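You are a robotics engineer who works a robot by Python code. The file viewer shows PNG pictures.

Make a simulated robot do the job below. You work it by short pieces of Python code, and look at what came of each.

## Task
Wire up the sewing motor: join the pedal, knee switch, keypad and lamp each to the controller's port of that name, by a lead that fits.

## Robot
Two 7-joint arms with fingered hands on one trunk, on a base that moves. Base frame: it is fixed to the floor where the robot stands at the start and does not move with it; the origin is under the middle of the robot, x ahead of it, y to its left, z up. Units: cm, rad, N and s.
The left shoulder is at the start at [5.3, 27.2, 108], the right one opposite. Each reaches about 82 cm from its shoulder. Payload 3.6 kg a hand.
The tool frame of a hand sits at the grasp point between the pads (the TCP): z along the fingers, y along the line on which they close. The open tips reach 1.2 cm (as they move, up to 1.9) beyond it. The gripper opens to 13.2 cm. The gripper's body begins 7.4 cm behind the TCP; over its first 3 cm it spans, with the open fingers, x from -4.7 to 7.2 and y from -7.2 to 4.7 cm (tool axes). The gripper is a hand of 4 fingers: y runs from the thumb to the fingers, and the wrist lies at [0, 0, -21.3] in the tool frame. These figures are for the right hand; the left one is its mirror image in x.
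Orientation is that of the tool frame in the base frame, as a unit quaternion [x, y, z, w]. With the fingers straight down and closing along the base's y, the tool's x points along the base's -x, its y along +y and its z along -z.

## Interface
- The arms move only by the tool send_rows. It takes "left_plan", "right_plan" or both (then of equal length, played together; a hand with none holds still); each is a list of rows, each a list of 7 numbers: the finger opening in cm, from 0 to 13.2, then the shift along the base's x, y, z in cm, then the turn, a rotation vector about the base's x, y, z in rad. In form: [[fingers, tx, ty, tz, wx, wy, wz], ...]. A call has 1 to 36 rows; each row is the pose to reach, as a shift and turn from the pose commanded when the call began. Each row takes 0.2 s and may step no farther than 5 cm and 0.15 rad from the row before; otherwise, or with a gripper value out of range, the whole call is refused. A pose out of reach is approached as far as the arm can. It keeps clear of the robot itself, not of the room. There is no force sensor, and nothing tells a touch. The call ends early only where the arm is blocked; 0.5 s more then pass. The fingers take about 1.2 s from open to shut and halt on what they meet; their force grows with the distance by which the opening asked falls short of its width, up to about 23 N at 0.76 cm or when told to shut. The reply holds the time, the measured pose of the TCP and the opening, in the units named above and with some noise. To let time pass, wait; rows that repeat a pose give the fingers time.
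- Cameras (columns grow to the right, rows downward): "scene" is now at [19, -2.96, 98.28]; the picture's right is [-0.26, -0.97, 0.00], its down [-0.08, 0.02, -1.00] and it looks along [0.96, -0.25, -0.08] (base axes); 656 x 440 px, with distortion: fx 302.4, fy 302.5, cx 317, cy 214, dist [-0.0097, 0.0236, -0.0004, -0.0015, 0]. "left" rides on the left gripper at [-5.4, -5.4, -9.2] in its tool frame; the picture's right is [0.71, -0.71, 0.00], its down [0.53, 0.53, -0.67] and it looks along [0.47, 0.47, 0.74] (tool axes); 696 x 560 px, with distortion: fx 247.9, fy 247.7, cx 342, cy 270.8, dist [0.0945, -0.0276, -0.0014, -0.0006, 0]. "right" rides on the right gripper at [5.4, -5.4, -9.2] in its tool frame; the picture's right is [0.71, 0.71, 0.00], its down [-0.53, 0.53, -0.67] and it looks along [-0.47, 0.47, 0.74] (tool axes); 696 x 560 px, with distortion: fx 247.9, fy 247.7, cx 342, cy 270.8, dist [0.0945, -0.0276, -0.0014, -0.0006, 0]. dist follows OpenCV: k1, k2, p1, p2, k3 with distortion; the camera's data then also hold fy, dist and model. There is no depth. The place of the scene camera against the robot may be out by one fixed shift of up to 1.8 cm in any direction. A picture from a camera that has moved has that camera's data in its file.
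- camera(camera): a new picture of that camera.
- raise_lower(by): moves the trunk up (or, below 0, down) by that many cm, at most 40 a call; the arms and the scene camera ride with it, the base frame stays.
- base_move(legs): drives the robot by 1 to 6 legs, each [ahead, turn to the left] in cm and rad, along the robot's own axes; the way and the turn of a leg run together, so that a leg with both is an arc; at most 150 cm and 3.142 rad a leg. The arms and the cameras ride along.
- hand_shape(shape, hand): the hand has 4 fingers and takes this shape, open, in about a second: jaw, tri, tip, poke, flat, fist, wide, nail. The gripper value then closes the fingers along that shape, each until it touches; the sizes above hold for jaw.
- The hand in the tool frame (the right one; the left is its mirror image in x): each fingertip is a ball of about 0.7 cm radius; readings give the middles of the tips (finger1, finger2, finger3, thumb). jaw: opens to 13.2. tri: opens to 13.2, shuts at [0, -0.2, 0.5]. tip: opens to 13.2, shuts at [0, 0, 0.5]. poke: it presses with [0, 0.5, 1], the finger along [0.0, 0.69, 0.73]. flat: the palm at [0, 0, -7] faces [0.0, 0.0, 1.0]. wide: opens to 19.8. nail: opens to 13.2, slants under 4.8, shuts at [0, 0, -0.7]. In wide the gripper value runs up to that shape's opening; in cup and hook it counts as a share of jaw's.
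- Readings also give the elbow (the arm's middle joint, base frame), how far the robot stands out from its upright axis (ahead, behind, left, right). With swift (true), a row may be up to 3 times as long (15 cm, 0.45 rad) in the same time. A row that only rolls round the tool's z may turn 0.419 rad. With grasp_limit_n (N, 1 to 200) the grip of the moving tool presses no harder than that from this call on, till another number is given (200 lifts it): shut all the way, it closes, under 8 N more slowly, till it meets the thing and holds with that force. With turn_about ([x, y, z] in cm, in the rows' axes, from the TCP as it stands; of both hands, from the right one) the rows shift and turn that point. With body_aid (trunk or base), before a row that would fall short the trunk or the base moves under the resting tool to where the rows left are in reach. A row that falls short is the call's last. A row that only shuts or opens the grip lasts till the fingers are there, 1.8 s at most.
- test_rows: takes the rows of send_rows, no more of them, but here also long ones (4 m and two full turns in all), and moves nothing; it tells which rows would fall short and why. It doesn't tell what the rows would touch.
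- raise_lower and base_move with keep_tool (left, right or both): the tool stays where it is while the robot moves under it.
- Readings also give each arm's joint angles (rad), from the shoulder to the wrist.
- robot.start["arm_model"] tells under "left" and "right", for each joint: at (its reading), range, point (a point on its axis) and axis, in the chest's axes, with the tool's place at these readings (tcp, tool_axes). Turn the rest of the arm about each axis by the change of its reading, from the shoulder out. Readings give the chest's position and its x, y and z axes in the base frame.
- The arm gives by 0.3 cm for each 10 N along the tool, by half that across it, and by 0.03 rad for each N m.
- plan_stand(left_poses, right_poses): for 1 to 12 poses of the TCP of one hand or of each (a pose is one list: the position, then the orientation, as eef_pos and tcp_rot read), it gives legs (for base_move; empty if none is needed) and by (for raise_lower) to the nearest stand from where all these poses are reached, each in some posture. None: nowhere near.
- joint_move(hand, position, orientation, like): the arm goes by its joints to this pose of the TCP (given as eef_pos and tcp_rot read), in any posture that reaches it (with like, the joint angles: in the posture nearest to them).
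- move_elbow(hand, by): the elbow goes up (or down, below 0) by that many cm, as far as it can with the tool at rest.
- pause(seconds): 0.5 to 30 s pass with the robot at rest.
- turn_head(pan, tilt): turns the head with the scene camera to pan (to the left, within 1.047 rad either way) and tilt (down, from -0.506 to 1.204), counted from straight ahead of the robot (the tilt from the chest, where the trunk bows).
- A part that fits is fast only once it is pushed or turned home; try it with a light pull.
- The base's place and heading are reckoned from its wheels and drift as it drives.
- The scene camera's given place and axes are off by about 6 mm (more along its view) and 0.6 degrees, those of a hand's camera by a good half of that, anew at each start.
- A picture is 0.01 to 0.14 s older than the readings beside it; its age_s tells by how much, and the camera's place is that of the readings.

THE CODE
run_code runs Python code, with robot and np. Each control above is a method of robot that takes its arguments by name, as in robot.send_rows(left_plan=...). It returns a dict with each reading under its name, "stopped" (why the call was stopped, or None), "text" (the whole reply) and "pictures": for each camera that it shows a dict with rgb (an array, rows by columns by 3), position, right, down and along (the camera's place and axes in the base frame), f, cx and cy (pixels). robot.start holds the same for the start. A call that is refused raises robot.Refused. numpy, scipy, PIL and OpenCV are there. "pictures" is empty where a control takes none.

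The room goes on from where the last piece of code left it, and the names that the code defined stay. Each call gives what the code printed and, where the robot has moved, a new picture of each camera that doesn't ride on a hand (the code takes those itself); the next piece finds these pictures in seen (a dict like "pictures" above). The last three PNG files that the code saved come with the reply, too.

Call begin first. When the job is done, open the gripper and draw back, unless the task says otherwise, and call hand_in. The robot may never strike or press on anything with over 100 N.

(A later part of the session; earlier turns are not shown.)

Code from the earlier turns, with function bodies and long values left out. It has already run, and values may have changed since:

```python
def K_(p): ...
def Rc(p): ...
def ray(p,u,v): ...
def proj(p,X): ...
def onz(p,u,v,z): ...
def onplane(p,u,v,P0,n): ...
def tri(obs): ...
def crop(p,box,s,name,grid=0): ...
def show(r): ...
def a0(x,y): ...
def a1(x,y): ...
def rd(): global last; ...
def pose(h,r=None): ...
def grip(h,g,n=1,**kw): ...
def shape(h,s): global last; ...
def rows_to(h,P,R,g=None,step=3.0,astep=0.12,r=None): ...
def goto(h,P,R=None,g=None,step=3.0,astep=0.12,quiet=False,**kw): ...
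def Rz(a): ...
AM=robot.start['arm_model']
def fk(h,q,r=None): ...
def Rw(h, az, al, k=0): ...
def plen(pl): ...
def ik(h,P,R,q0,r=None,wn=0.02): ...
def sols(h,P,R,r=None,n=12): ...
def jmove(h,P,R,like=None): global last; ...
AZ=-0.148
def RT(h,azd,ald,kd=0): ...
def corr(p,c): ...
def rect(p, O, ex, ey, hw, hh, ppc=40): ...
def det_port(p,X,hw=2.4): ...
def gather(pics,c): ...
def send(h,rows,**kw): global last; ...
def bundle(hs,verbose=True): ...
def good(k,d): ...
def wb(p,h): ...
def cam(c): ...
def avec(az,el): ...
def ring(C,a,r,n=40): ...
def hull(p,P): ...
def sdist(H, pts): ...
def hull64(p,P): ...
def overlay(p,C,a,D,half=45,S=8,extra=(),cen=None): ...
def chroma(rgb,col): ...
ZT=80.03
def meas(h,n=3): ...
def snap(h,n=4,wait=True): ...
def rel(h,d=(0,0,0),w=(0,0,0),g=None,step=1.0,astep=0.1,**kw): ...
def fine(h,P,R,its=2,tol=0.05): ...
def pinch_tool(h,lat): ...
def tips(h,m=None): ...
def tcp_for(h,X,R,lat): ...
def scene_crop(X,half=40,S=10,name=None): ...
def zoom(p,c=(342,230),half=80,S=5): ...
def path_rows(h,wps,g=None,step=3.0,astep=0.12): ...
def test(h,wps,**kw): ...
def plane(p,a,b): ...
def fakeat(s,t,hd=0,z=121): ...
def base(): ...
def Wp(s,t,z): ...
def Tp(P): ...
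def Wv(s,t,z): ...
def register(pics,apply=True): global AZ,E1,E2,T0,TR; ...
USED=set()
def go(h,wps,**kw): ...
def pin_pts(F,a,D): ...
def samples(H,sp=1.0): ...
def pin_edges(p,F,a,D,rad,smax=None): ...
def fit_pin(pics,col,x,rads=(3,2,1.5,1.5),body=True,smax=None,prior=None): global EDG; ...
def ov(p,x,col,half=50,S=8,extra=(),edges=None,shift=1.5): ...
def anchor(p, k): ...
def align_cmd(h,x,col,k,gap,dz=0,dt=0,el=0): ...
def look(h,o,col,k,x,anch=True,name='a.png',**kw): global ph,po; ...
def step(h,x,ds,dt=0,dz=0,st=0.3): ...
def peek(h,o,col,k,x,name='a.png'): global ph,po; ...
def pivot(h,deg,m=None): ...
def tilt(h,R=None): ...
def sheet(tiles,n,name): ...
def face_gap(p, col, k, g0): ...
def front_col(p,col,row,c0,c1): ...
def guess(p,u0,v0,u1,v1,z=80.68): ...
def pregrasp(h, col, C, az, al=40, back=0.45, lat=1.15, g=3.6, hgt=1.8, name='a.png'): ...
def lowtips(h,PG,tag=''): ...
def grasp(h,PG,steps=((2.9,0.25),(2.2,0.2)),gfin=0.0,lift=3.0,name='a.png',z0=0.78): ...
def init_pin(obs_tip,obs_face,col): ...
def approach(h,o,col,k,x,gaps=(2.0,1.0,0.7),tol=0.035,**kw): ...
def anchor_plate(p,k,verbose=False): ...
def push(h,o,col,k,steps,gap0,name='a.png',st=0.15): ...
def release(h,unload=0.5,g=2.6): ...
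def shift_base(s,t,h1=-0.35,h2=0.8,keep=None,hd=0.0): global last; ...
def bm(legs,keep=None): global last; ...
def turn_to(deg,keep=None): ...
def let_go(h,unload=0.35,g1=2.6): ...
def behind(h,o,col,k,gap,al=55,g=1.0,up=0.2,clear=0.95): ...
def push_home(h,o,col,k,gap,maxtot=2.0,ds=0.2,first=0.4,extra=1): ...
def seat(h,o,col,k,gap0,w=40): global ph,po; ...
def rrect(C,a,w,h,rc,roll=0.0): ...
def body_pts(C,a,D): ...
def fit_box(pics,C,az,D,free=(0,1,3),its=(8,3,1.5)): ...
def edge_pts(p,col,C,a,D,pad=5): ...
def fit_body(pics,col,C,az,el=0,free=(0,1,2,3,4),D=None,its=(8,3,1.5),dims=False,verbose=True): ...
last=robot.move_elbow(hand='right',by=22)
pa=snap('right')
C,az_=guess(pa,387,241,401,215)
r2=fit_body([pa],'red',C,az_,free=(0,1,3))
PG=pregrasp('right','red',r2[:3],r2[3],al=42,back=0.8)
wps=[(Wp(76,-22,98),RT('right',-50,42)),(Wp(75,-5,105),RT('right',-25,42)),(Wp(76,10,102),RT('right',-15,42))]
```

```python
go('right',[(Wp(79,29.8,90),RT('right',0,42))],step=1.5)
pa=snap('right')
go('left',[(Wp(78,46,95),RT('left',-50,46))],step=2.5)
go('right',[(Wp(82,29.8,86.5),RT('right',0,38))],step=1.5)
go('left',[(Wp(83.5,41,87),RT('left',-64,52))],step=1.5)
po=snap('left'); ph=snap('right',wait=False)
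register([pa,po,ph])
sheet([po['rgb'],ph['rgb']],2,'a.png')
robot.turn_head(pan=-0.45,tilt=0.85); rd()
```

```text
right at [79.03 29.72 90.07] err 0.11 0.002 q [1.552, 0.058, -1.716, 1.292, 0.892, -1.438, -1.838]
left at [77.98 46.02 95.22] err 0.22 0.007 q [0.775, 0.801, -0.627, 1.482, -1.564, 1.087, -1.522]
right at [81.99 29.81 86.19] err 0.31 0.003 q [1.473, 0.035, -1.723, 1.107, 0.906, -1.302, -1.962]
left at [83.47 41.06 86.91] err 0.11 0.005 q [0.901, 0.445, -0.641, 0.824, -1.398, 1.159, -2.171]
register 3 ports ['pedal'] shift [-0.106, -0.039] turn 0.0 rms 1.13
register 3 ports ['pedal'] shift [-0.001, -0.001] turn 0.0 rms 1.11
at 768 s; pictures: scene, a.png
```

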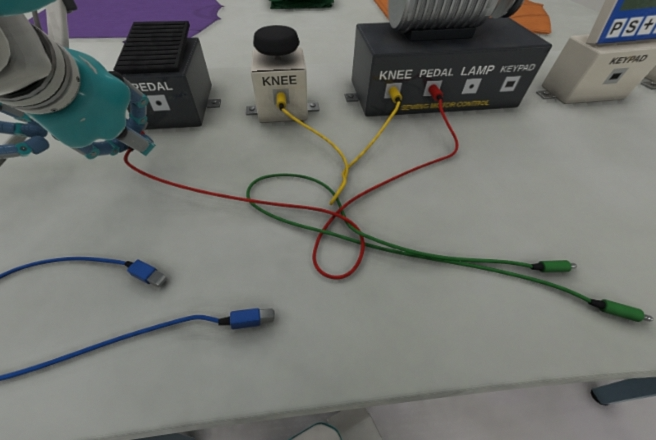

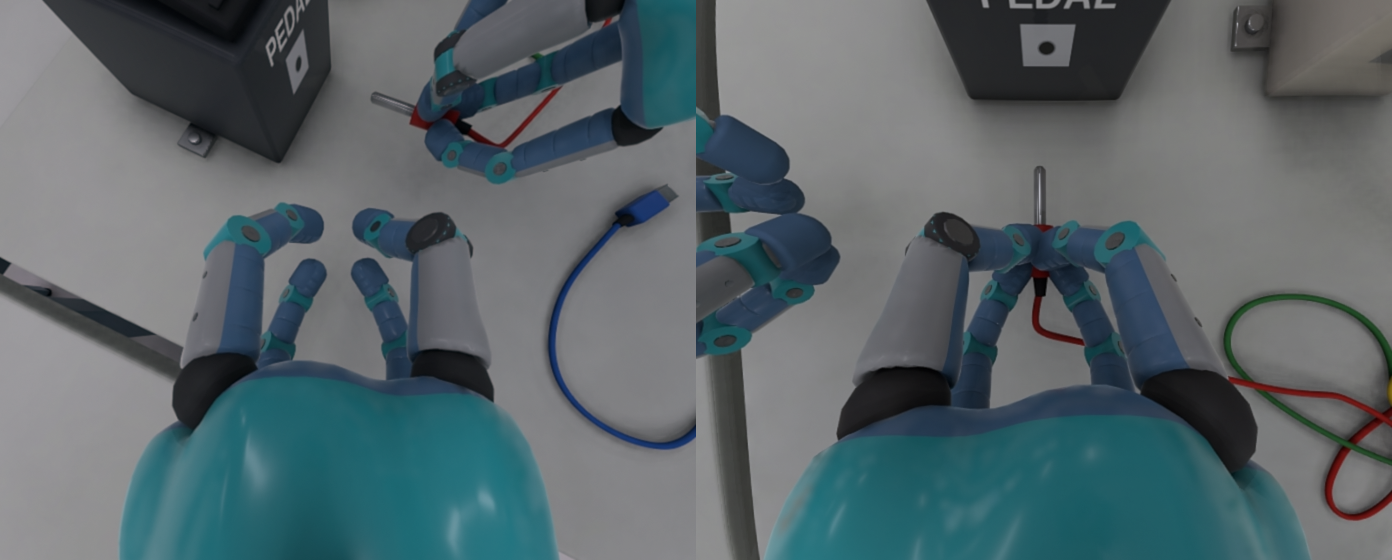

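```python
print('box fronts',[Tp(onz(ph,u,v,ZT)) for u,v in((280,99.5),(420,99.5),(580,96),(680,95))])
x=init_pin([(po,372,96),(ph,343.5,166.5)],[(po,414,109),(ph,344,226)],'red')
x=look('right','left','red','pedal',x,rads=(4,3,2,1.5))
x=approach('right','left','red','pedal',x)
```

```text
box fronts [array([92.21, 34.29, 80.03]), array([92.22, 25.03, 80.03]), array([92.13, 14.9 , 80.03]), array([92.16,  8.53, 80.03])]
[86.45 30.1  84.9 ] [array([-0.2, -0.2]), array([-0. ,  0.4])] [83.55 30.07 85.16] [array([0.5, 0.3]), array([-0. , -0.7])]
  anchor pedal left shift [-0.024, 0.023, -0.038] w,h 0.66 0.64
  anchor pedal right shift [-0.011, -0.024, -0.007] w,h 0.67 0.67
pin: face [83.516, 30.06, 84.916] tip [86.513, 30.094, 84.79] az 0.65 el -2.4 med 0.29 [95, 120] [57, 36]
  tip - port [-5.497, 0.332, 0.35]
  anchor pedal left shift [-0.023, 0.018, -0.033] w,h 0.65 0.64
  anchor pedal right shift [0.0, 0.032, -0.0] w,h 0.65 0.65
pin: face [86.935, 29.677, 84.489] tip [89.935, 29.68, 84.492] az 0.07 el 0.05 med 0.27 [88, 120] [49, 33]
  tip - port [-2.075, -0.082, 0.052]
  anchor pedal left shift [-0.024, 0.024, -0.038] w,h 0.67 0.64
  anchor pedal right shift [-0.017, -0.038, -0.007] w,h 0.64 0.65
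pin: face [88.074, 29.744, 84.504] tip [91.074, 29.731, 84.491] az -0.26 el -0.25 med 0.24 [41, 93] [38, 35]
  tip - port [-0.936, -0.031, 0.051]
  anchor pedal left shift [-0.025, 0.027, -0.042] w,h 0.66 0.64
  anchor pedal right shift [0.048, 0.002, 0.021] w,h 0.64 0.65
pin: face [88.323, 29.781, 84.41] tip [91.323, 29.769, 84.407] az -0.23 el -0.05 med 0.23 [45, 82] [37, 35]
  tip - port [-0.687, 0.007, -0.033]
at 792 s; pictures: scene, a.png
```

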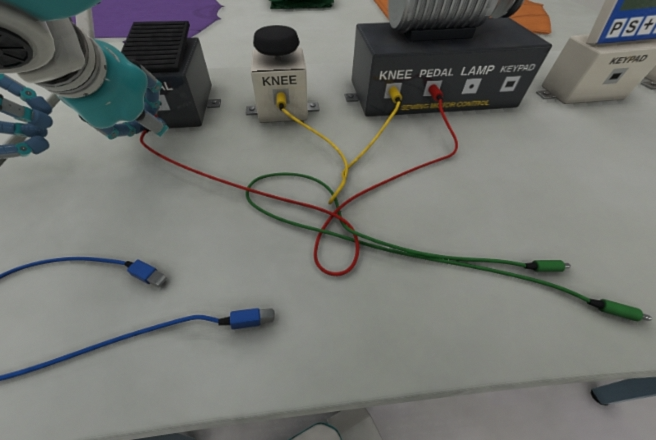

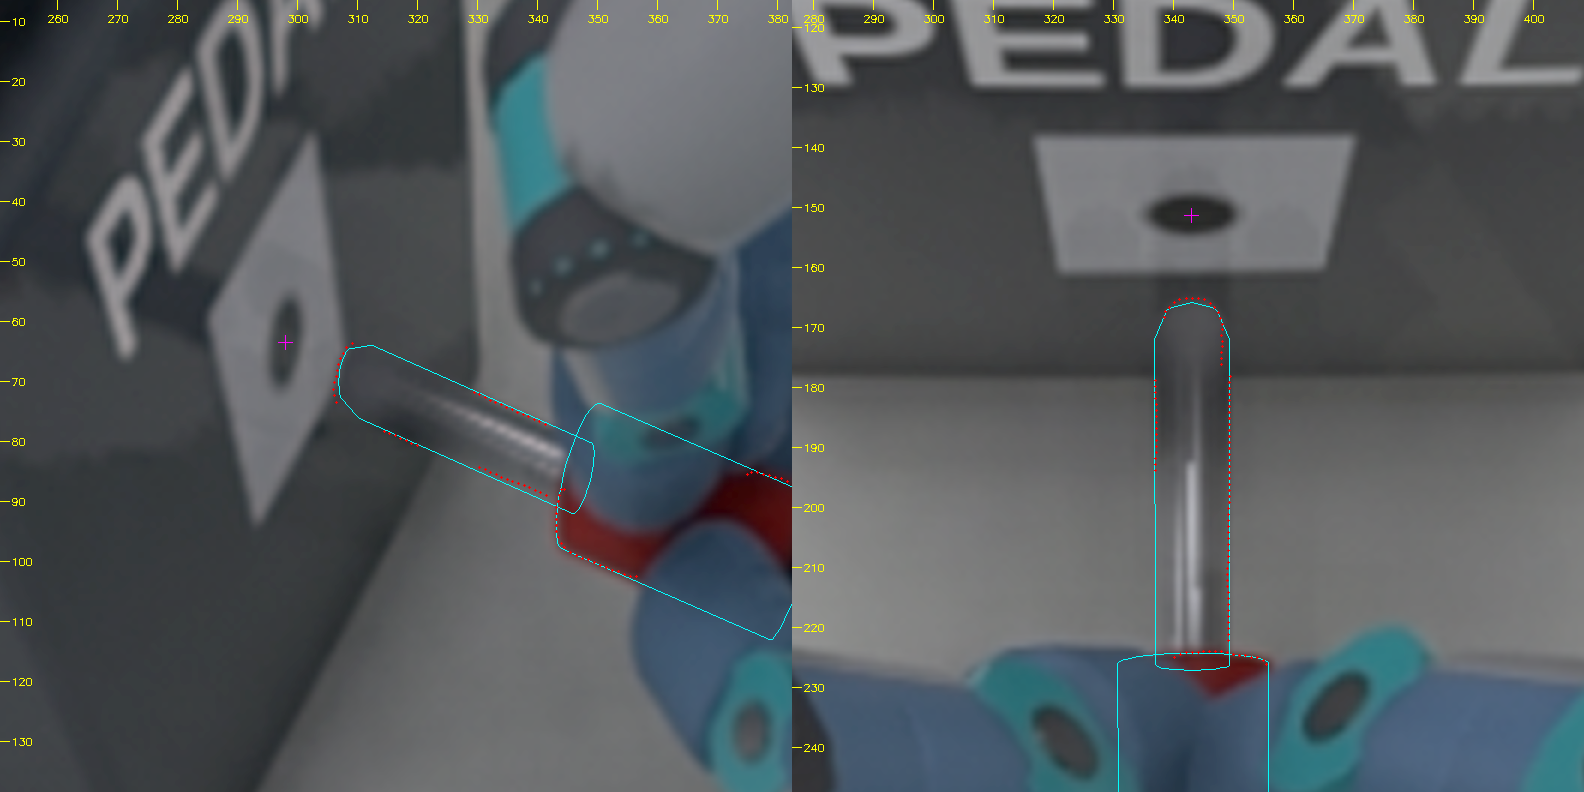

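```python
gap=push('right','left','red','pedal',[1.3,0.7,0.5,0.4,0.3,0.25],3.3,st=0.17)
print(last['right_fingertips'],tips('right'))
```

```text
sent 1.3 hand [1.37 0.08 0.08] gap 2.41 tilt deg [-1.2 -0.4]
sent 2.0 hand [ 1.89 -0.01 -0.03] gap 1.91 tilt deg [-1.8  0.3]
sent 2.5 hand [2.29 0.07 0.05] gap 1.51 tilt deg [-2.5  0.8]
sent 2.9 hand [2.47 0.21 0.04] gap 1.31 tilt deg [-4.6 -1.4]
sent 3.2 hand [2.45 0.14 0.02] gap 1.23 tilt deg [-2.2  0.3]
sent 3.45 hand [ 2.69  0.23 -0.02] gap 1.19 tilt deg [-2.2  0.2]
[[0.17, -0.01, -0.29], [0.07, 1.37, 0.33], [-1.37, -0.12, 0.42], [-0.01, -0.7, -0.06]] [[89.43 29.84 85.94]
 [89.02 28.93 84.8 ]
 [89.11 31.   84.73]
 [89.86 30.46 85.98]]
at 830 s; pictures: scene, a.png
```

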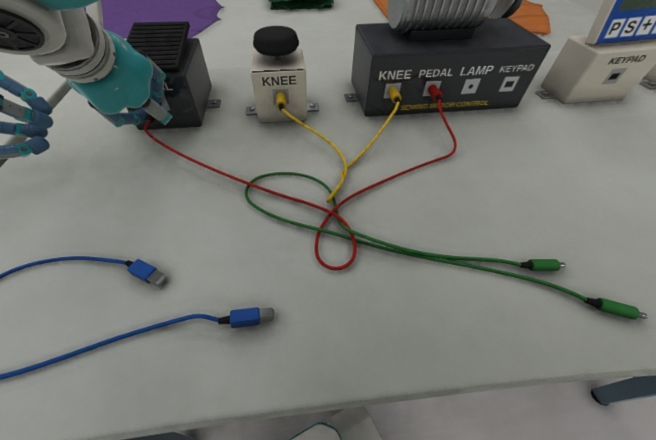

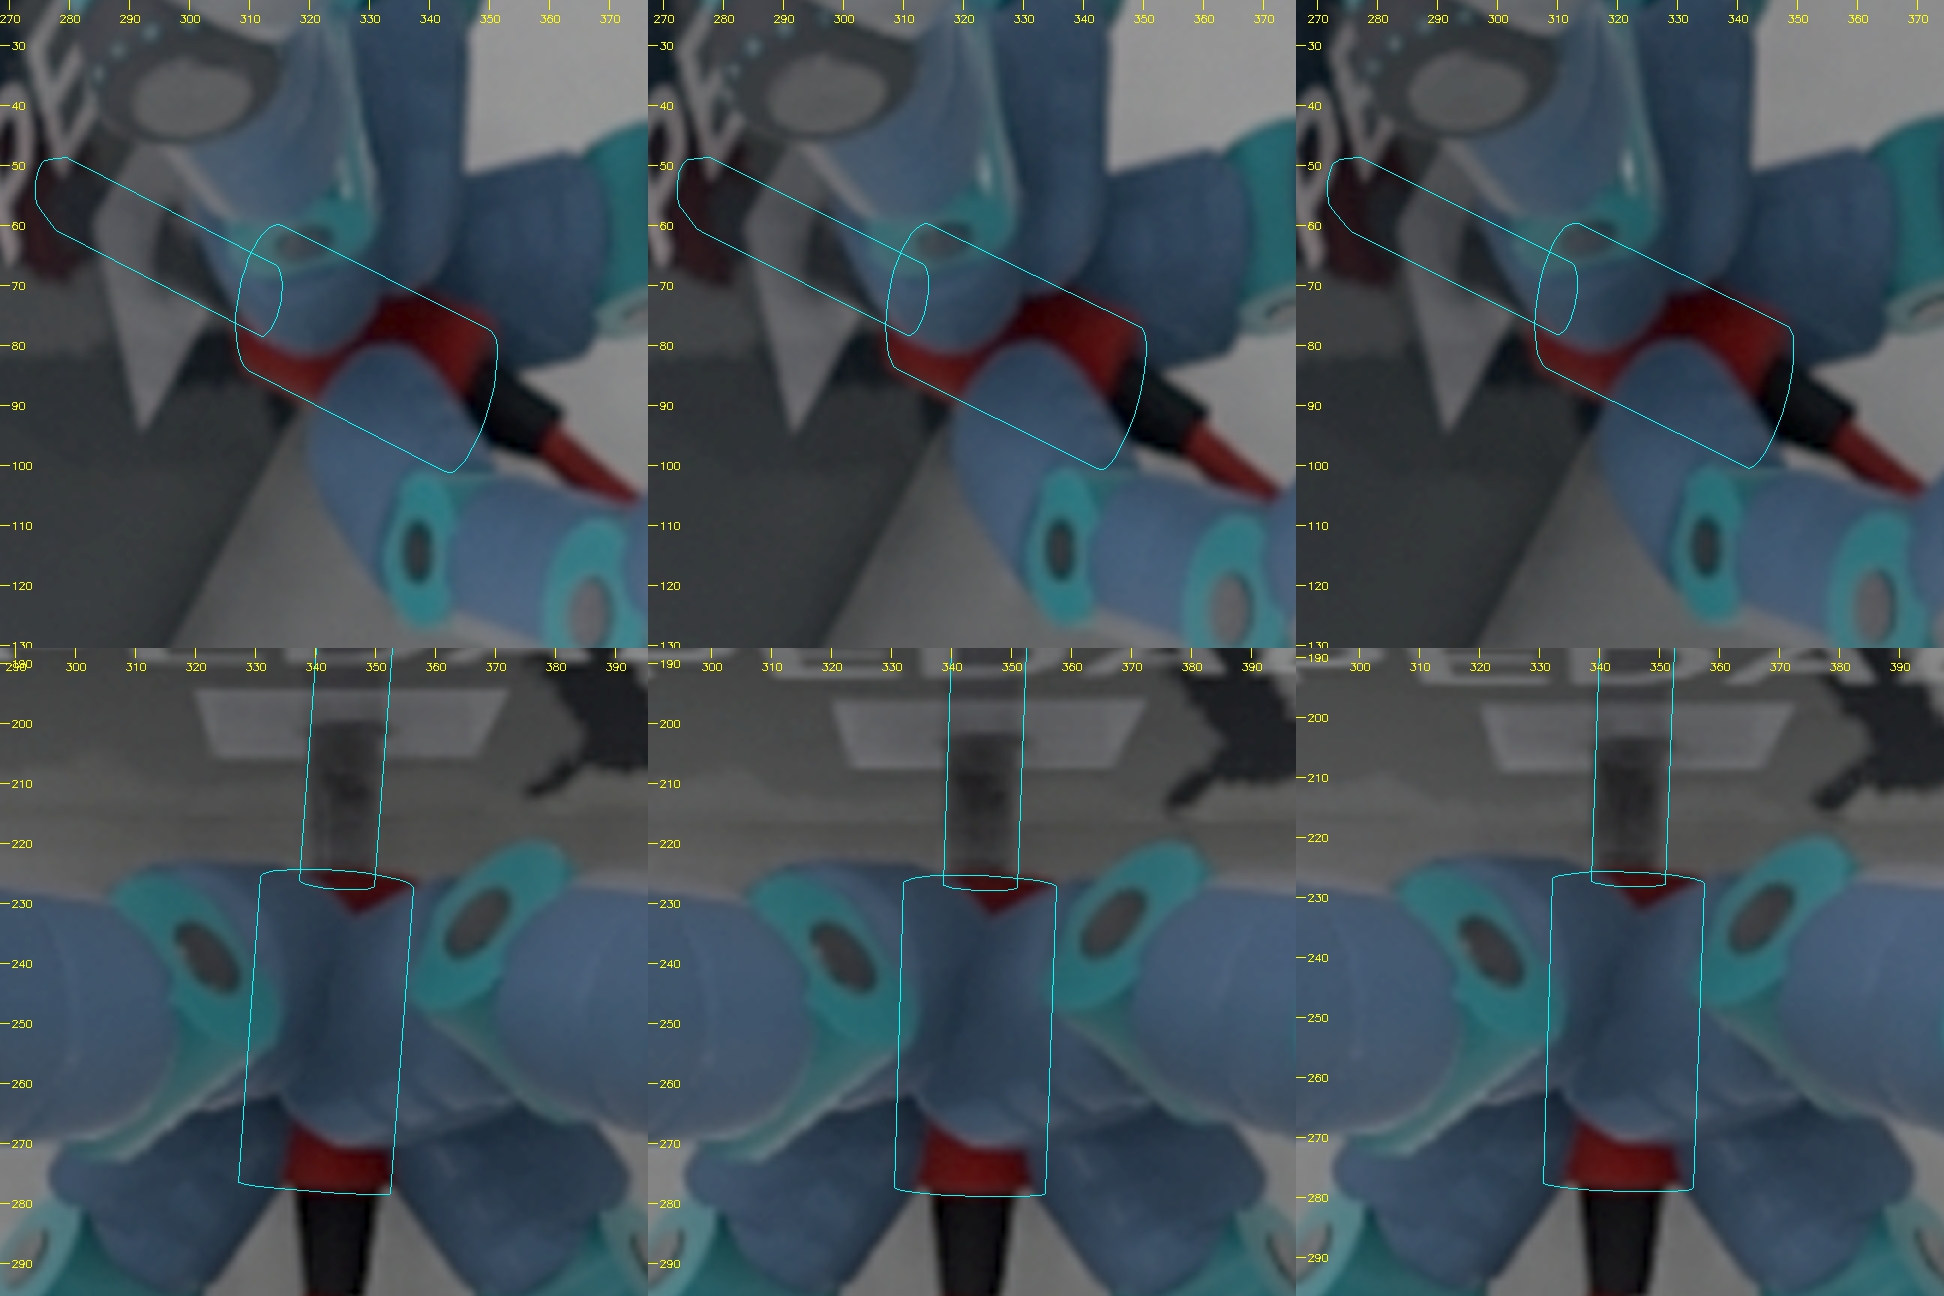

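```python
rel('right',Wv(0,-0.2,0),step=0.1)
gap=push('right','left','red','pedal',[0.05,0.15],1.15,st=0.1)
```

```text
sent 0.05 hand [ 0.02 -0.02  0.  ] gap 1.06 tilt deg [-1.9 -0. ]
sent 0.2 hand [ 0.14 -0.14  0.05] gap 1.06 tilt deg [-1.9 -0.1]
at 842 s; pictures: scene, a.png
```

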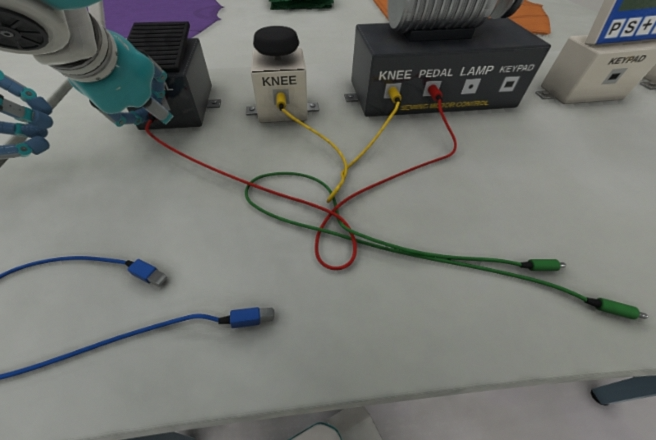

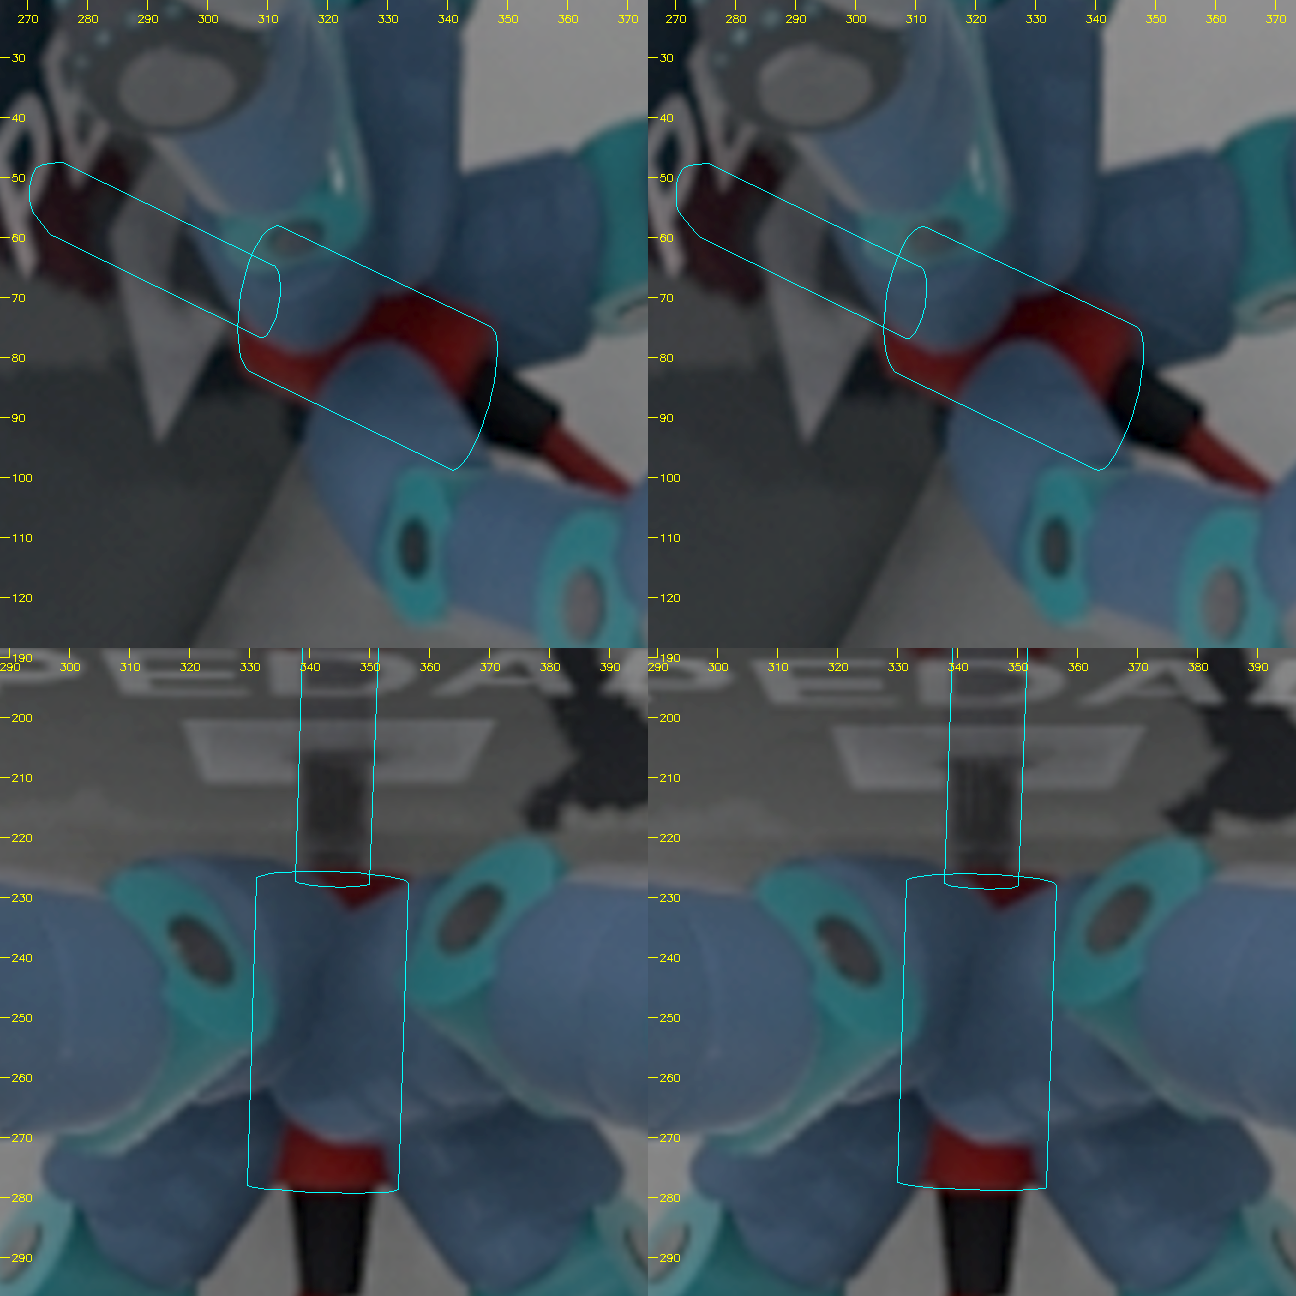

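```python
let_go('right',unload=0.7)
y,im=seat('right','left','red','pedal',1.05); print(y)
gap=behind('right','left','red','pedal',y[0])
```

```text
[0.93 0.01 0.01]
right at [87.66 29.66 85.47] err 0.17 0.01 q [1.438, -0.058, -1.892, 0.915, 0.688, -1.258, -1.843]
  offset [-0.09 -0.03  0.1 ] anchor [0.01 0.11 0.01]
  offset [ 0.06 -0.04  0.13] anchor [-0.09  0.03 -0.06]
[[88.36 28.89 86.16]
 [87.47 28.8  84.57]
 [87.47 30.58 84.65]
 [88.46 30.47 86.12]] [ 1.14 -0.01  0.43 -0.07  1.35  0.61 -1.29  0.05  0.58  0.03 -1.13  0.54]
gap [ 0.96 -0.01 -0.01]
at 857 s; pictures: scene, a.png
```

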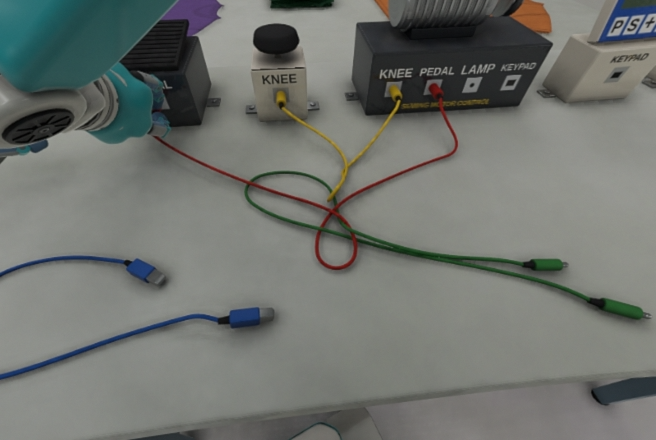

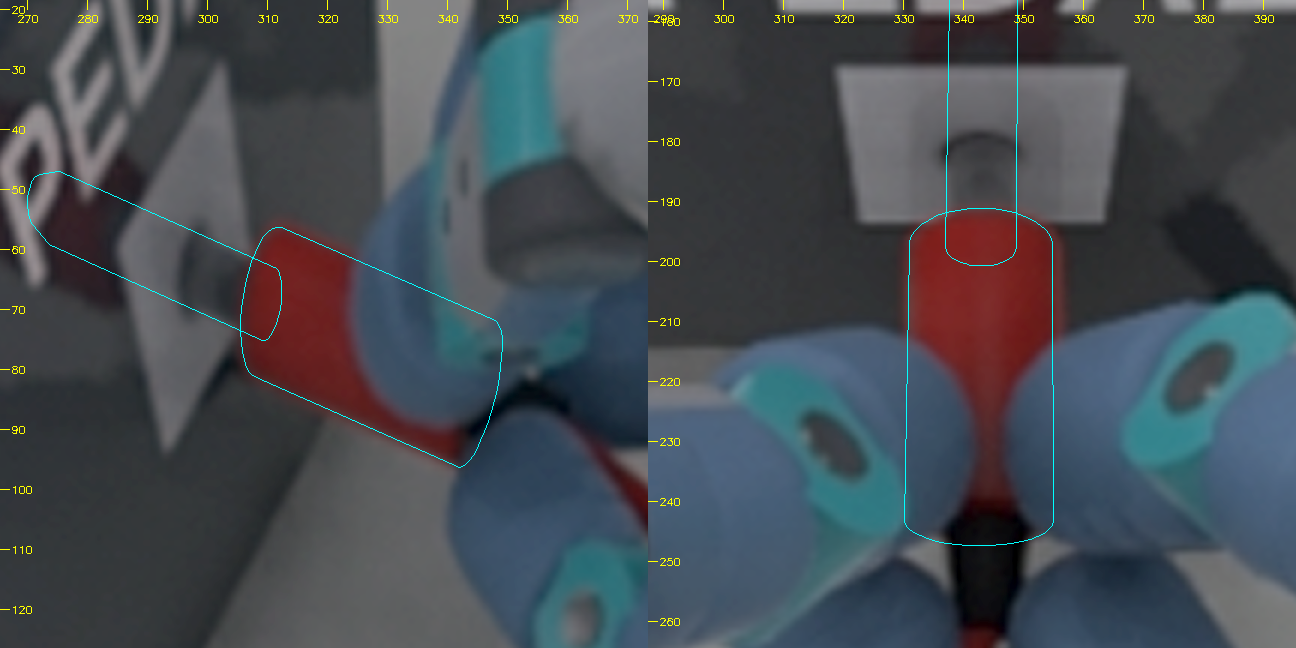

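```python
def push_home(h,o,col,k,gap,maxtot=2.6,ds=0.2,first=0.6,extra=1,maxlag=1.25):
    m0=meas(h,2); tot=0; ims=[]; done=0
    while tot<maxtot:
        d=first if tot==0 else ds
        rel(h,Wv(d,0,0),step=0.1); tot+=d; m=meas(h,1)
        y,im=seat(h,o,col,k,max(gap-0.05,0)); gap=y[0]; ims.append(im); mv=Tp(m[0])-Tp(m0[0])
        print('sent',round(tot,2),'hand',mv,'gap',round(gap,2),'tilt',np.degrees(y[1:]).round(1))
        if gap<0.05:
            done+=1
            if done>extra: break
        if tot-mv[0]>maxlag: print('lag large'); break
    sel=ims[-3:]; sheet([im[j] for j in range(len(sel[0])) for im in sel],len(sel),'a.png'); return gap
gap=push_home('right','left','red','pedal',gap)
```

```text
sent 0.6 hand [ 0.44  0.11 -0.07] gap 0.93 tilt [-0.7  1.2]
sent 0.8 hand [ 0.51 -0.02 -0.02] gap 0.92 tilt [-0.8  1.2]
sent 1.0 hand [0.56 0.22 0.09] gap 0.93 tilt [-2.1  0.6]
sent 1.2 hand [ 0.68  0.13 -0.02] gap 0.89 tilt [-1.9  0.8]
sent 1.4 hand [ 0.69  0.11 -0.05] gap 0.83 tilt [-1.2  1.5]
sent 1.6 hand [ 0.75  0.08 -0.01] gap 0.76 tilt [-1.6  0.9]
sent 1.8 hand [1.23 0.08 0.04] gap 0.38 tilt [-3.5  0.6]
sent 2.0 hand [ 1.29  0.04 -0.15] gap 0.16 tilt [-3.5  0.3]
sent 2.2 hand [ 1.55  0.14 -0.18] gap 0.01 tilt [-2.1  0.7]
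sent 2.4 hand [ 1.58  0.15 -0.18] gap 0.02 tilt [-3.7  0.8]
at 876 s; pictures: scene, a.png
```

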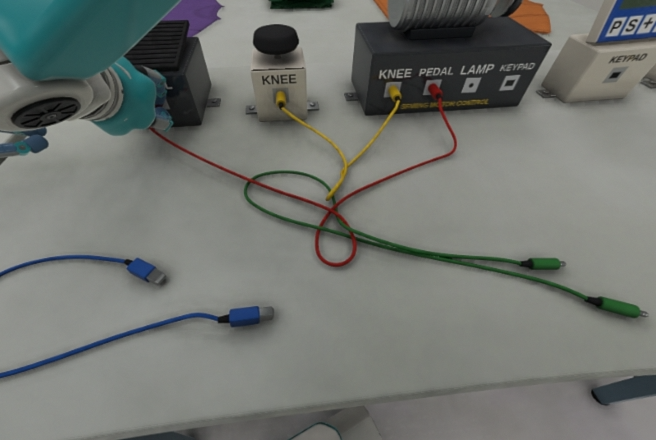

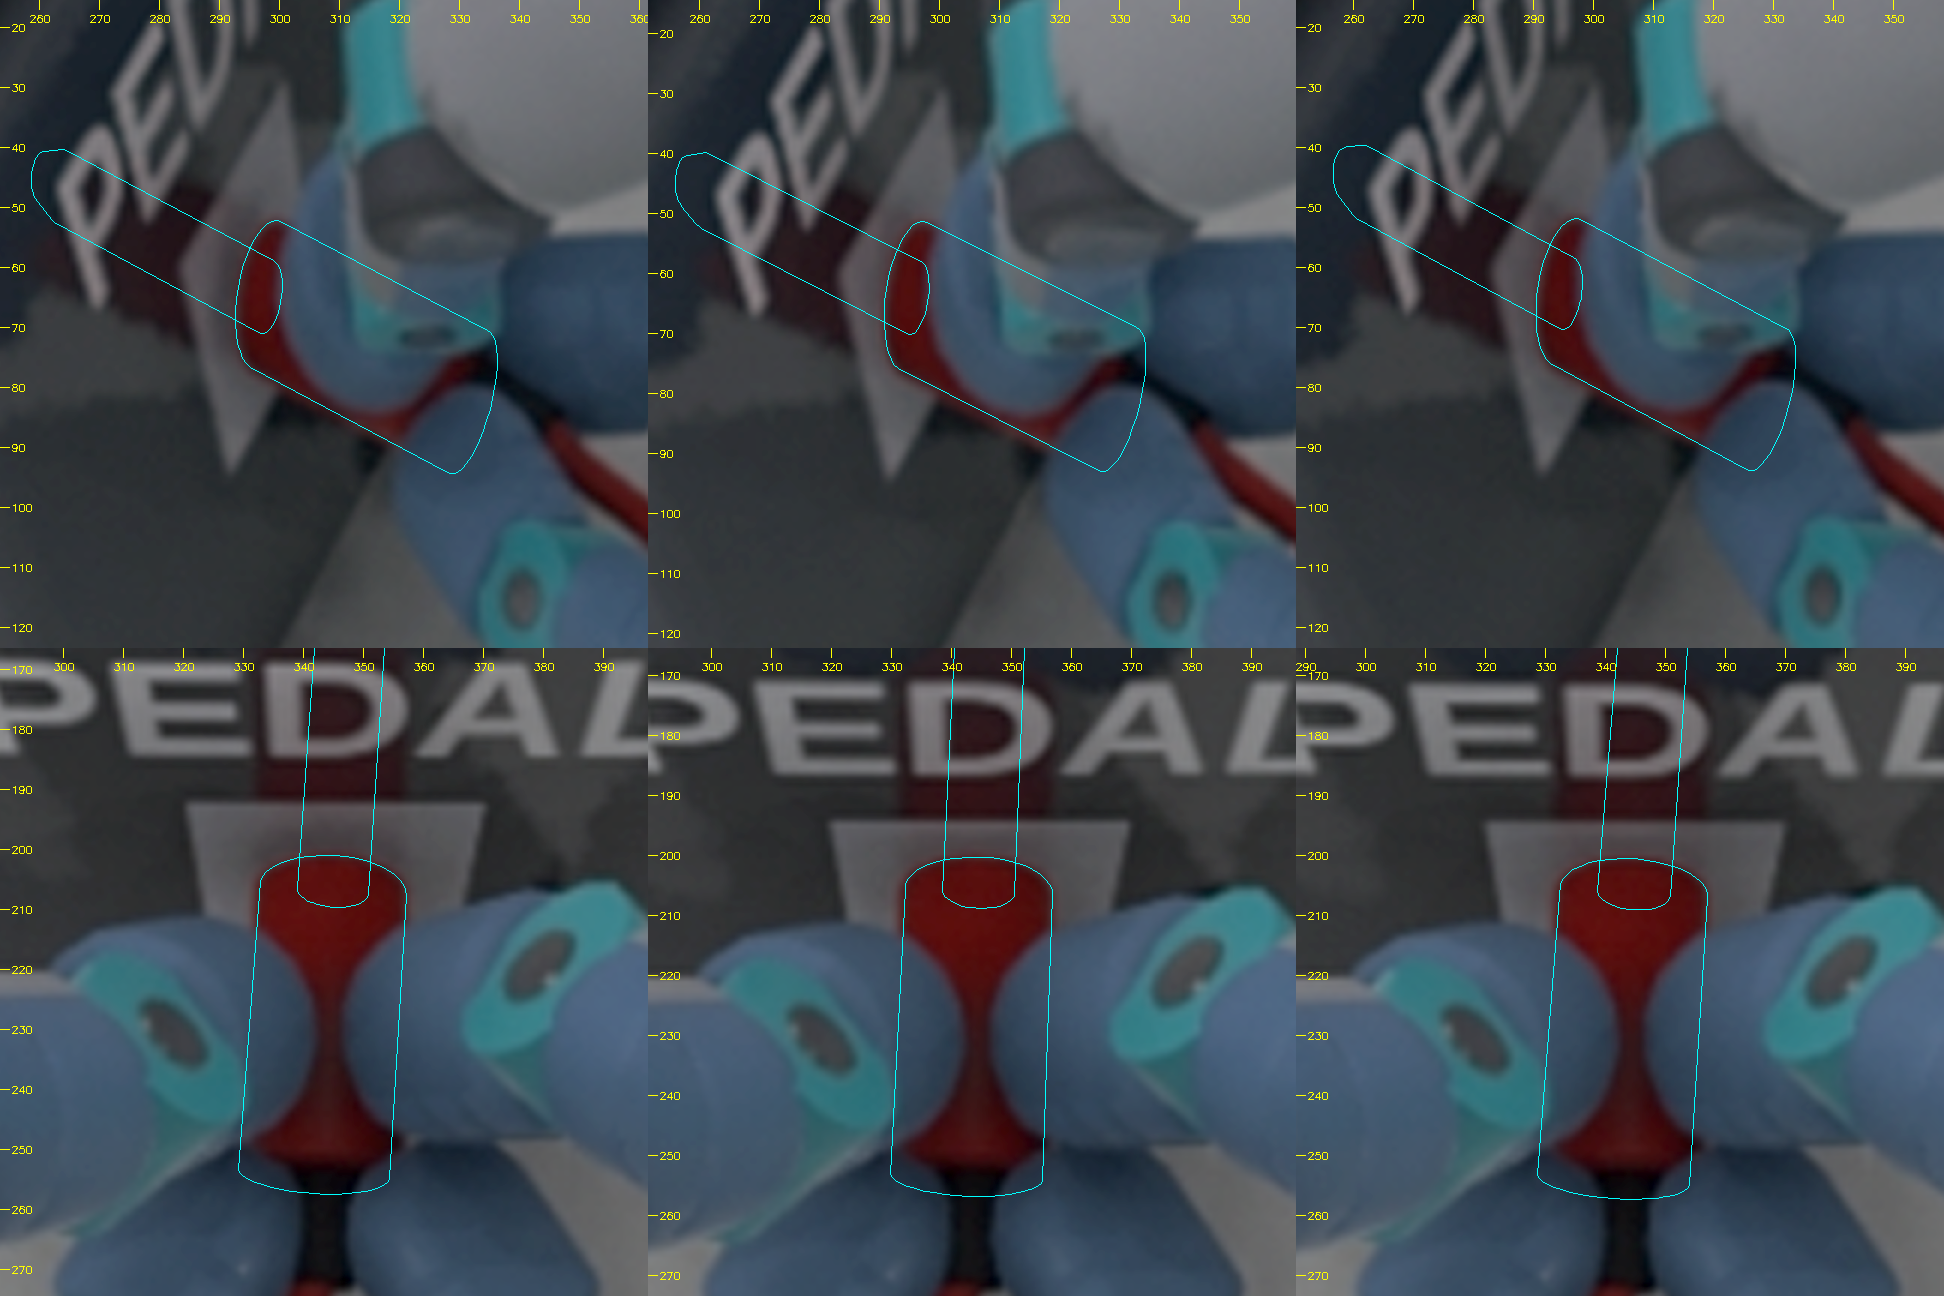

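```python
rel('right',Wv(-1.2,0,0),step=0.3); rel('right',Wv(-1.2,0,0.3),g=3.4,step=0.4)
y,im=seat('right','left','red','pedal',0)
print(y)
```

```text
[ 0.   -0.01  0.02]
at 879 s; pictures: scene
```

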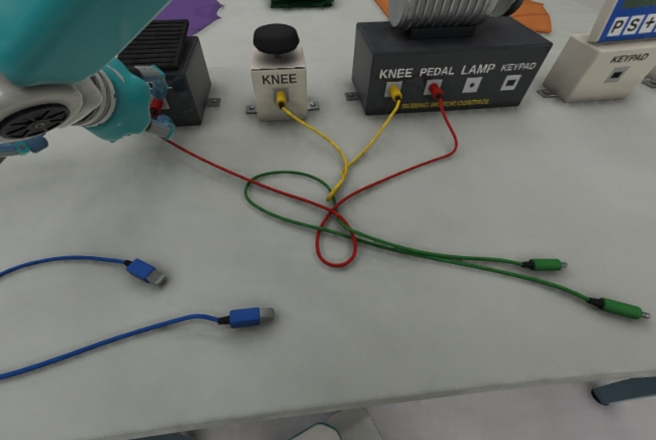

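```python
USED.add('pedal')
rel('right',Wv(-1.5,0,5))
import inspect
for h in ('left','right'):
    P,R=meas(h)[:2]; print(h,Tp(P))
print(base())
```

```text
K_ (p)
Rc (p)
ray (p, u, v)
proj (p, X)
onz (p, u, v, z)
onplane (p, u, v, P0, n)
tri (obs)
crop (p, box, s, name, grid=0)
cam (c)
show (r)
a0 (x, y)
a1 (x, y)
rd ()
pose (h, r=None)
send (h, rows, **kw)
grip (h, g, n=1, **kw)
shape (h, s)
rows_to (h, P, R, g=None, step=3.0, astep=0.12, r=None)
goto (h, P, R=None, g=None, step=3.0, astep=0.12, quiet=False, **kw)
Rz (a)
fk (h, q, r=None)
Rw (h, az, al, k=0)
plen (pl)
least_squares (fun, x0, jac='2-point', bounds=(-inf, inf), method='trf', ftol=1e-08, xtol=1e-08, gtol=1e-08, x_scale=None, loss='linear', f_scale=1.0, diff_step=None, tr_solver=None, tr_options=None, jac_sparsity=None, max_nfev=None, verbose=0, args=(), kwargs=None, callback=None, workers=None)
ik (h, P, R, q0, r=None, wn=0.02)
sols (h, P, R, r=None, n=12)
jmove (h, P, R, like=None)
Wp (s, t, z)
Tp (P)
RT (h, azd, ald, kd=0)
snap (h, n=4, wait=True)
corr (p, c)
rect (p, O, ex, ey, hw, hh, ppc=40)
det_port (p, X, hw=2.4)
gather (pics, c)
sheet (tiles, n, name)
bundle (hs, verbose=True)
good (k, d)
wb (p, h)
chroma (rgb, col)
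avec (az, el)
ring (C, a, r, n=40)
hull (p, P)
sdist (H, pts)
body_pts (C, a, D)
edge_pts (p, col, C, a, D, pad=5)
fit_body (pics, col, C, az, el=0, free=(0, 1, 2, 3, 4), D=None, its=(8, 3, 1.5), dims=False, verbose=True)
hull64 (p, P)
overlay (p, C, a, D, half=45, S=8, extra=(), cen=None)
meas (h, n=3)
rel (h, d=(0, 0, 0), w=(0, 0, 0), g=None, step=1.0, astep=0.1, **kw)
fine (h, P, R, its=2, tol=0.05)
pinch_tool (h, lat)
tips (h, m=None)
tcp_for (h, X, R, lat)
scene_crop (X, half=40, S=10, name=None)
zoom (p, c=(342, 230), half=80, S=5)
path_rows (h, wps, g=None, step=3.0, astep=0.12)
test (h, wps, **kw)
plane (p, a, b)
fakeat (s, t, hd=0, z=121)
base ()
Wv (s, t, z)
register (pics, apply=True)
go (h, wps, **kw)
samples (H, sp=1.0)
pin_edges (p, F, a, D, rad, smax=None)
fit_pin (pics, col, x, rads=(3, 2, 1.5, 1.5), body=True, smax=None, prior=None)
ov (p, x, col, half=50, S=8, extra=(), edges=None, shift=1.5)
anchor (p, k)
align_cmd (h, x, col, k, gap, dz=0, dt=0, el=0)
look (h, o, col, k, x, anch=True, name='a.png', **kw)
step (h, x, ds, dt=0, dz=0, st=0.3)
peek (h, o, col, k, x, name='a.png')
pivot (h, deg, m=None)
tilt (h, R=None)
face_gap (p, col, k, g0)
front_col (p, col, row, c0, c1)
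guess (p, u0, v0, u1, v1, z=80.68)
pregrasp (h, col, C, az, al=40, back=0.45, lat=1.15, g=3.6, hgt=1.8, name='a.png')
lowtips (h, PG, tag='')
grasp (h, PG, steps=((2.9, 0.25), (2.2, 0.2)), gfin=0.0, lift=3.0, name='a.png', z0=0.78)
init_pin (obs_tip, obs_face, col)
approach (h, o, col, k, x, gaps=(2.0, 1.0, 0.7), tol=0.035, **kw)
anchor_plate (p, k, verbose=False)
seat (h, o, col, k, gap0, w=40)
push (h, o, col, k, steps, gap0, name='a.png', st=0.15)
release (h, unload=0.5, g=2.6)
shift_base (s, t, h1=-0.35, h2=0.8, keep=None, hd=0.0)
bm (legs, keep=None)
turn_to (deg, keep=None)
let_go (h, unload=0.35, g1=2.6)
behind (h, o, col, k, gap, al=55, g=1.0, up=0.2, clear=0.95)
push_home (h, o, col, k, gap, maxtot=2.6, ds=0.2, first=0.6, extra=1, maxlag=1.25)
rrect (C, a, w, h, rc, roll=0.0)
fit_box (pics, C, az, D, free=(0, 1, 3), its=(8, 3, 1.5))
left [83.6  41.04 87.08]
right [86.31 29.64 91.14]
(array([32.1 ,  9.83]), np.float64(19.646705493592798))
at 884 s; pictures: scene
```

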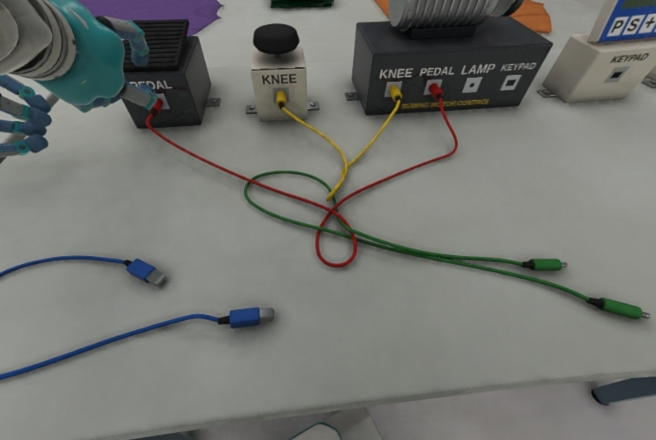

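```python
print(AM['left']['range'])
p=cam('scene')
C,az=guess(p,132,265,155,276,z=80.6); print(Tp(C),np.degrees(az-AZ))
Rk=Rw('left',az,np.radians(42)); Pk=tcp_for('left',C+[0,0,0.2],Rk,1.25)
for st in ((32,10,20),(32,-10,20),(32,-20,25),(32,-25,30),(32,-25,15),(32,-28,35)):
    for z in (121,112):
        so=sols('left',Pk,Rk,r=fakeat(*st,z=z),n=10)
        print(st,z,[(np.round(q,2).tolist(),round(m,2),Tp(el).round(0).tolist()) for q,m,el in so[:2]])
```

```text
[[-1.15192, 2.96706], [-0.40143, 2.56563], [-2.56563, 2.56563], [0.03491, 2.51327], [-2.86234, 2.86234], [-2.00713, 2.00713], [-3.00197, 3.00197]]
[65.35 26.18 80.6 ] -120.6173412419001
(32, 10, 20) 121 [([0.95, 0.43, -1.23, 1.26, 1.83, -1.32, 0.71], np.float64(0.68), [49.0, 53.0, 106.0]), ([0.99, 0.44, -1.29, 1.26, -1.25, 1.28, -2.44], np.float64(0.56), [49.0, 53.0, 107.0])]
(32, 10, 20) 112 [([1.14, 0.57, -1.29, 1.48, -1.13, 1.29, -2.29], np.float64(0.72), [50.0, 56.0, 103.0]), ([1.08, 0.55, -1.2, 1.48, 1.94, -1.35, 0.88], np.float64(0.66), [50.0, 55.0, 102.0])]
(32, -10, 20) 121 [([1.38, -0.16, 2.21, 0.97, -1.53, -1.77, -0.75], np.float64(0.23), [56.0, 19.0, 112.0]), ([0.97, 0.67, -1.23, 0.98, -1.15, 1.54, -2.9], np.float64(0.11), [46.0, 39.0, 109.0])]
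(32, -10, 20) 112 [([1.1, 0.84, -1.26, 1.23, 2.12, -1.56, 0.4], np.float64(0.45), [45.0, 42.0, 106.0]), ([1.09, 0.84, -1.26, 1.23, -1.03, 1.56, -2.74], np.float64(0.27), [45.0, 42.0, 106.0])]
(32, -20, 25) 121 []
(32, -20, 25) 112 [([1.21, 0.61, -1.33, 0.57, 2.09, -1.83, -0.02], np.float64(0.18), [46.0, 28.0, 106.0]), ([1.4, 0.11, 2.08, 0.57, -1.54, -1.98, -0.62], np.float64(0.02), [53.0, 19.0, 106.0])]
(32, -25, 30) 121 []
(32, -25, 30) 112 []
(32, -25, 15) 121 []
(32, -25, 15) 112 [([1.08, 0.96, -1.33, 0.78, 2.17, -1.78, -0.04], np.float64(0.23), [47.0, 28.0, 107.0]), ([1.33, 0.94, -2.02, 0.78, -0.48, 1.63, 2.93], np.float64(0.07), [49.0, 27.0, 111.0])]
(32, -28, 35) 121 []
(32, -28, 35) 112 []
at 884 s; pictures: none, as the robot has not moved
```

```python
test('right',[(Wp(80,22,101),RT('right',10,45)),(Wp(74,3,104),RT('right',25,35))])
test('left',[(Wp(76,41,97),RT('left',-64,48)),(Wp(66,36,102),RT('left',-80,42))])
go('left',[(Wp(76,41,97),RT('left',-64,48)),(Wp(66,36,102),RT('left',-80,42))])
go('right',[(Wp(80,22,101),RT('right',10,45)),(Wp(74,3,104),RT('right',25,35))])
```

```text
12 rows: right hand would fall short: row 11, 12 (row 11: joint 4 at its end (1 is at the shoulder); short by 0.6 cm and 0.017 rad; the last pose is in reach with the trunk moved by -5.0 cm; with body_aid the robot looks for a place from which the rows are in reach)
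right fingertips at the last pose, as now bent (base frame): [[75.4, -10.5, 104.4], [72.8, -11.3, 102.5], [71.9, -8.0, 102.5], [74.6, -7.3, 104.3]]
10 rows: every row is in reach
left fingertips at the last pose, as now bent (base frame): [[72.5, 23.0, 102.3], [72.5, 25.1, 100.4], [69.8, 24.9, 100.4], [69.7, 23.0, 102.3]]
left at [ 65.9   36.14 101.68] err 0.36 0.005 q [0.81, 0.892, -0.628, 1.904, -1.388, 1.354, -1.562]
!! right hand out of reach, approached as far as the arm can: row 12 (row 12: joint 4 at its end (1 is at the shoulder); short by 2.6 cm and 0.035 rad)
right at [ 74.94   5.53 103.3 ] err 2.79 0.041 q [2.396, 0.745, -2.445, 2.51, 0.726, -0.799, -1.464]
at 890 s; pictures: scene
```

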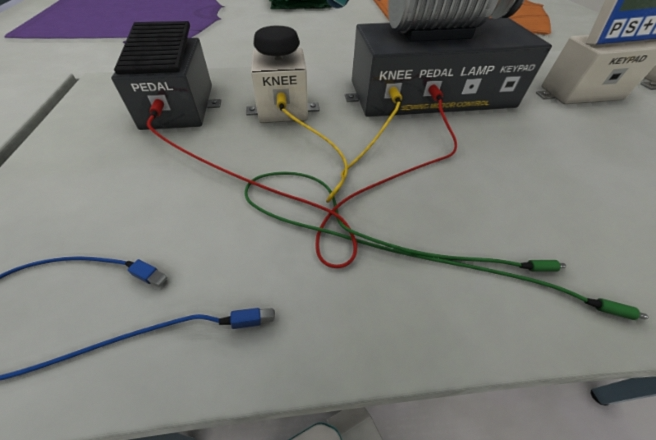

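```python
print(Tp(last['right_elbow']))
go('right',[(Wp(78,6,100),RT('right',25,30))])
last=robot.move_elbow(hand='right',by=-20); print(last['stopped'],last['right_joint angles'],Tp(last['right_elbow']),last['stands out'])
```

```text
[ 66.77 -12.67 146.06]
right at [ 77.99   6.07 100.12] err 0.14 0.007 q [2.271, 0.78, -2.44, 2.34, 0.841, -0.661, -1.73]
None [1.346, 1.082, -1.354, 2.361, 0.962, -1.395, -2.375] [ 74.8  -26.35 123.04] [48.7, 26.0, 55.9, 55.0]
at 893 s; pictures: scene
```

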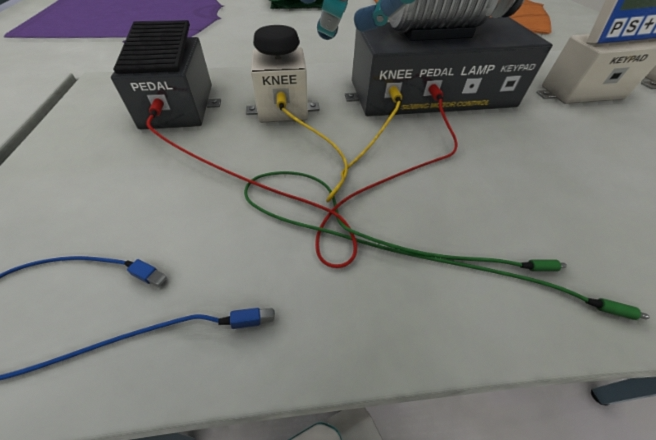

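```python
turn_to(40); bm([[-13,0]]); turn_to(-48); bm([[15,0]]); turn_to(10)
last=robot.turn_head(pan=0.1,tilt=0.85)
```

```text
base [32.72  8.29] 39.9 None [] L [ 55.81  44.91 101.6 ] R [ 77.31  20.6  100.06]
base [23.04  0.29] 39.8 None [] L [ 45.54  37.05 101.49] R [ 67.34  12.7  100.06]
base [27.89  4.82] -47.0 None [] L [ 65.5  -16.06 101.62] R [ 42.37 -38.86 100.12]
base [37.81 -6.27] -47.3 None [] L [ 75.26 -27.17 101.6 ] R [ 52.21 -49.84 100.03]
base [ 38.34 -11.36] 10.4 None [] L [ 75.83   9.68 101.6 ] R [ 82.79 -21.99  99.95]
at 908 s; pictures: scene
```

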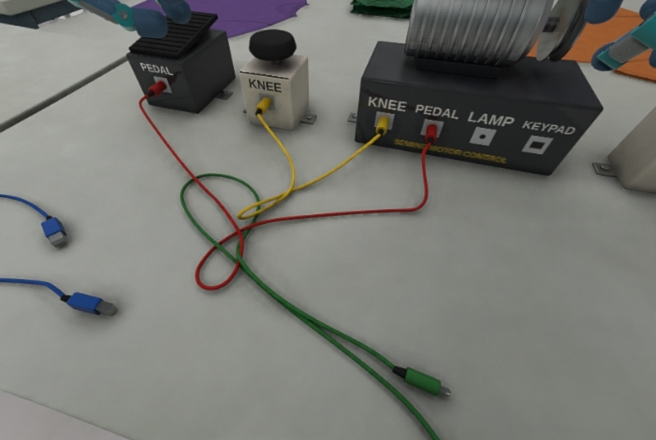

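```python
bm([[-6,0]])
pl=snap('left',2); pr=snap('right',2,wait=False)
register([pl,pr]); print(base())
sheet([pl['rgb'],pr['rgb']],2,'a.png')
```

```text
base [ 32.27 -12.06] 10.7 None [] L [ 70.06   8.92 101.56] R [ 76.84 -22.85  99.86]
register 4 ports ['cKP', 'cL', 'keypad'] shift [-0.077, -0.336] turn -0.013 rms 0.31
register 4 ports ['cKP', 'cL', 'keypad'] shift [0.0, 0.002] turn -0.0005 rms 0.25
(array([ 32.17, -12.53]), np.float64(11.423249387323366))
at 910 s; pictures: scene, a.png
```

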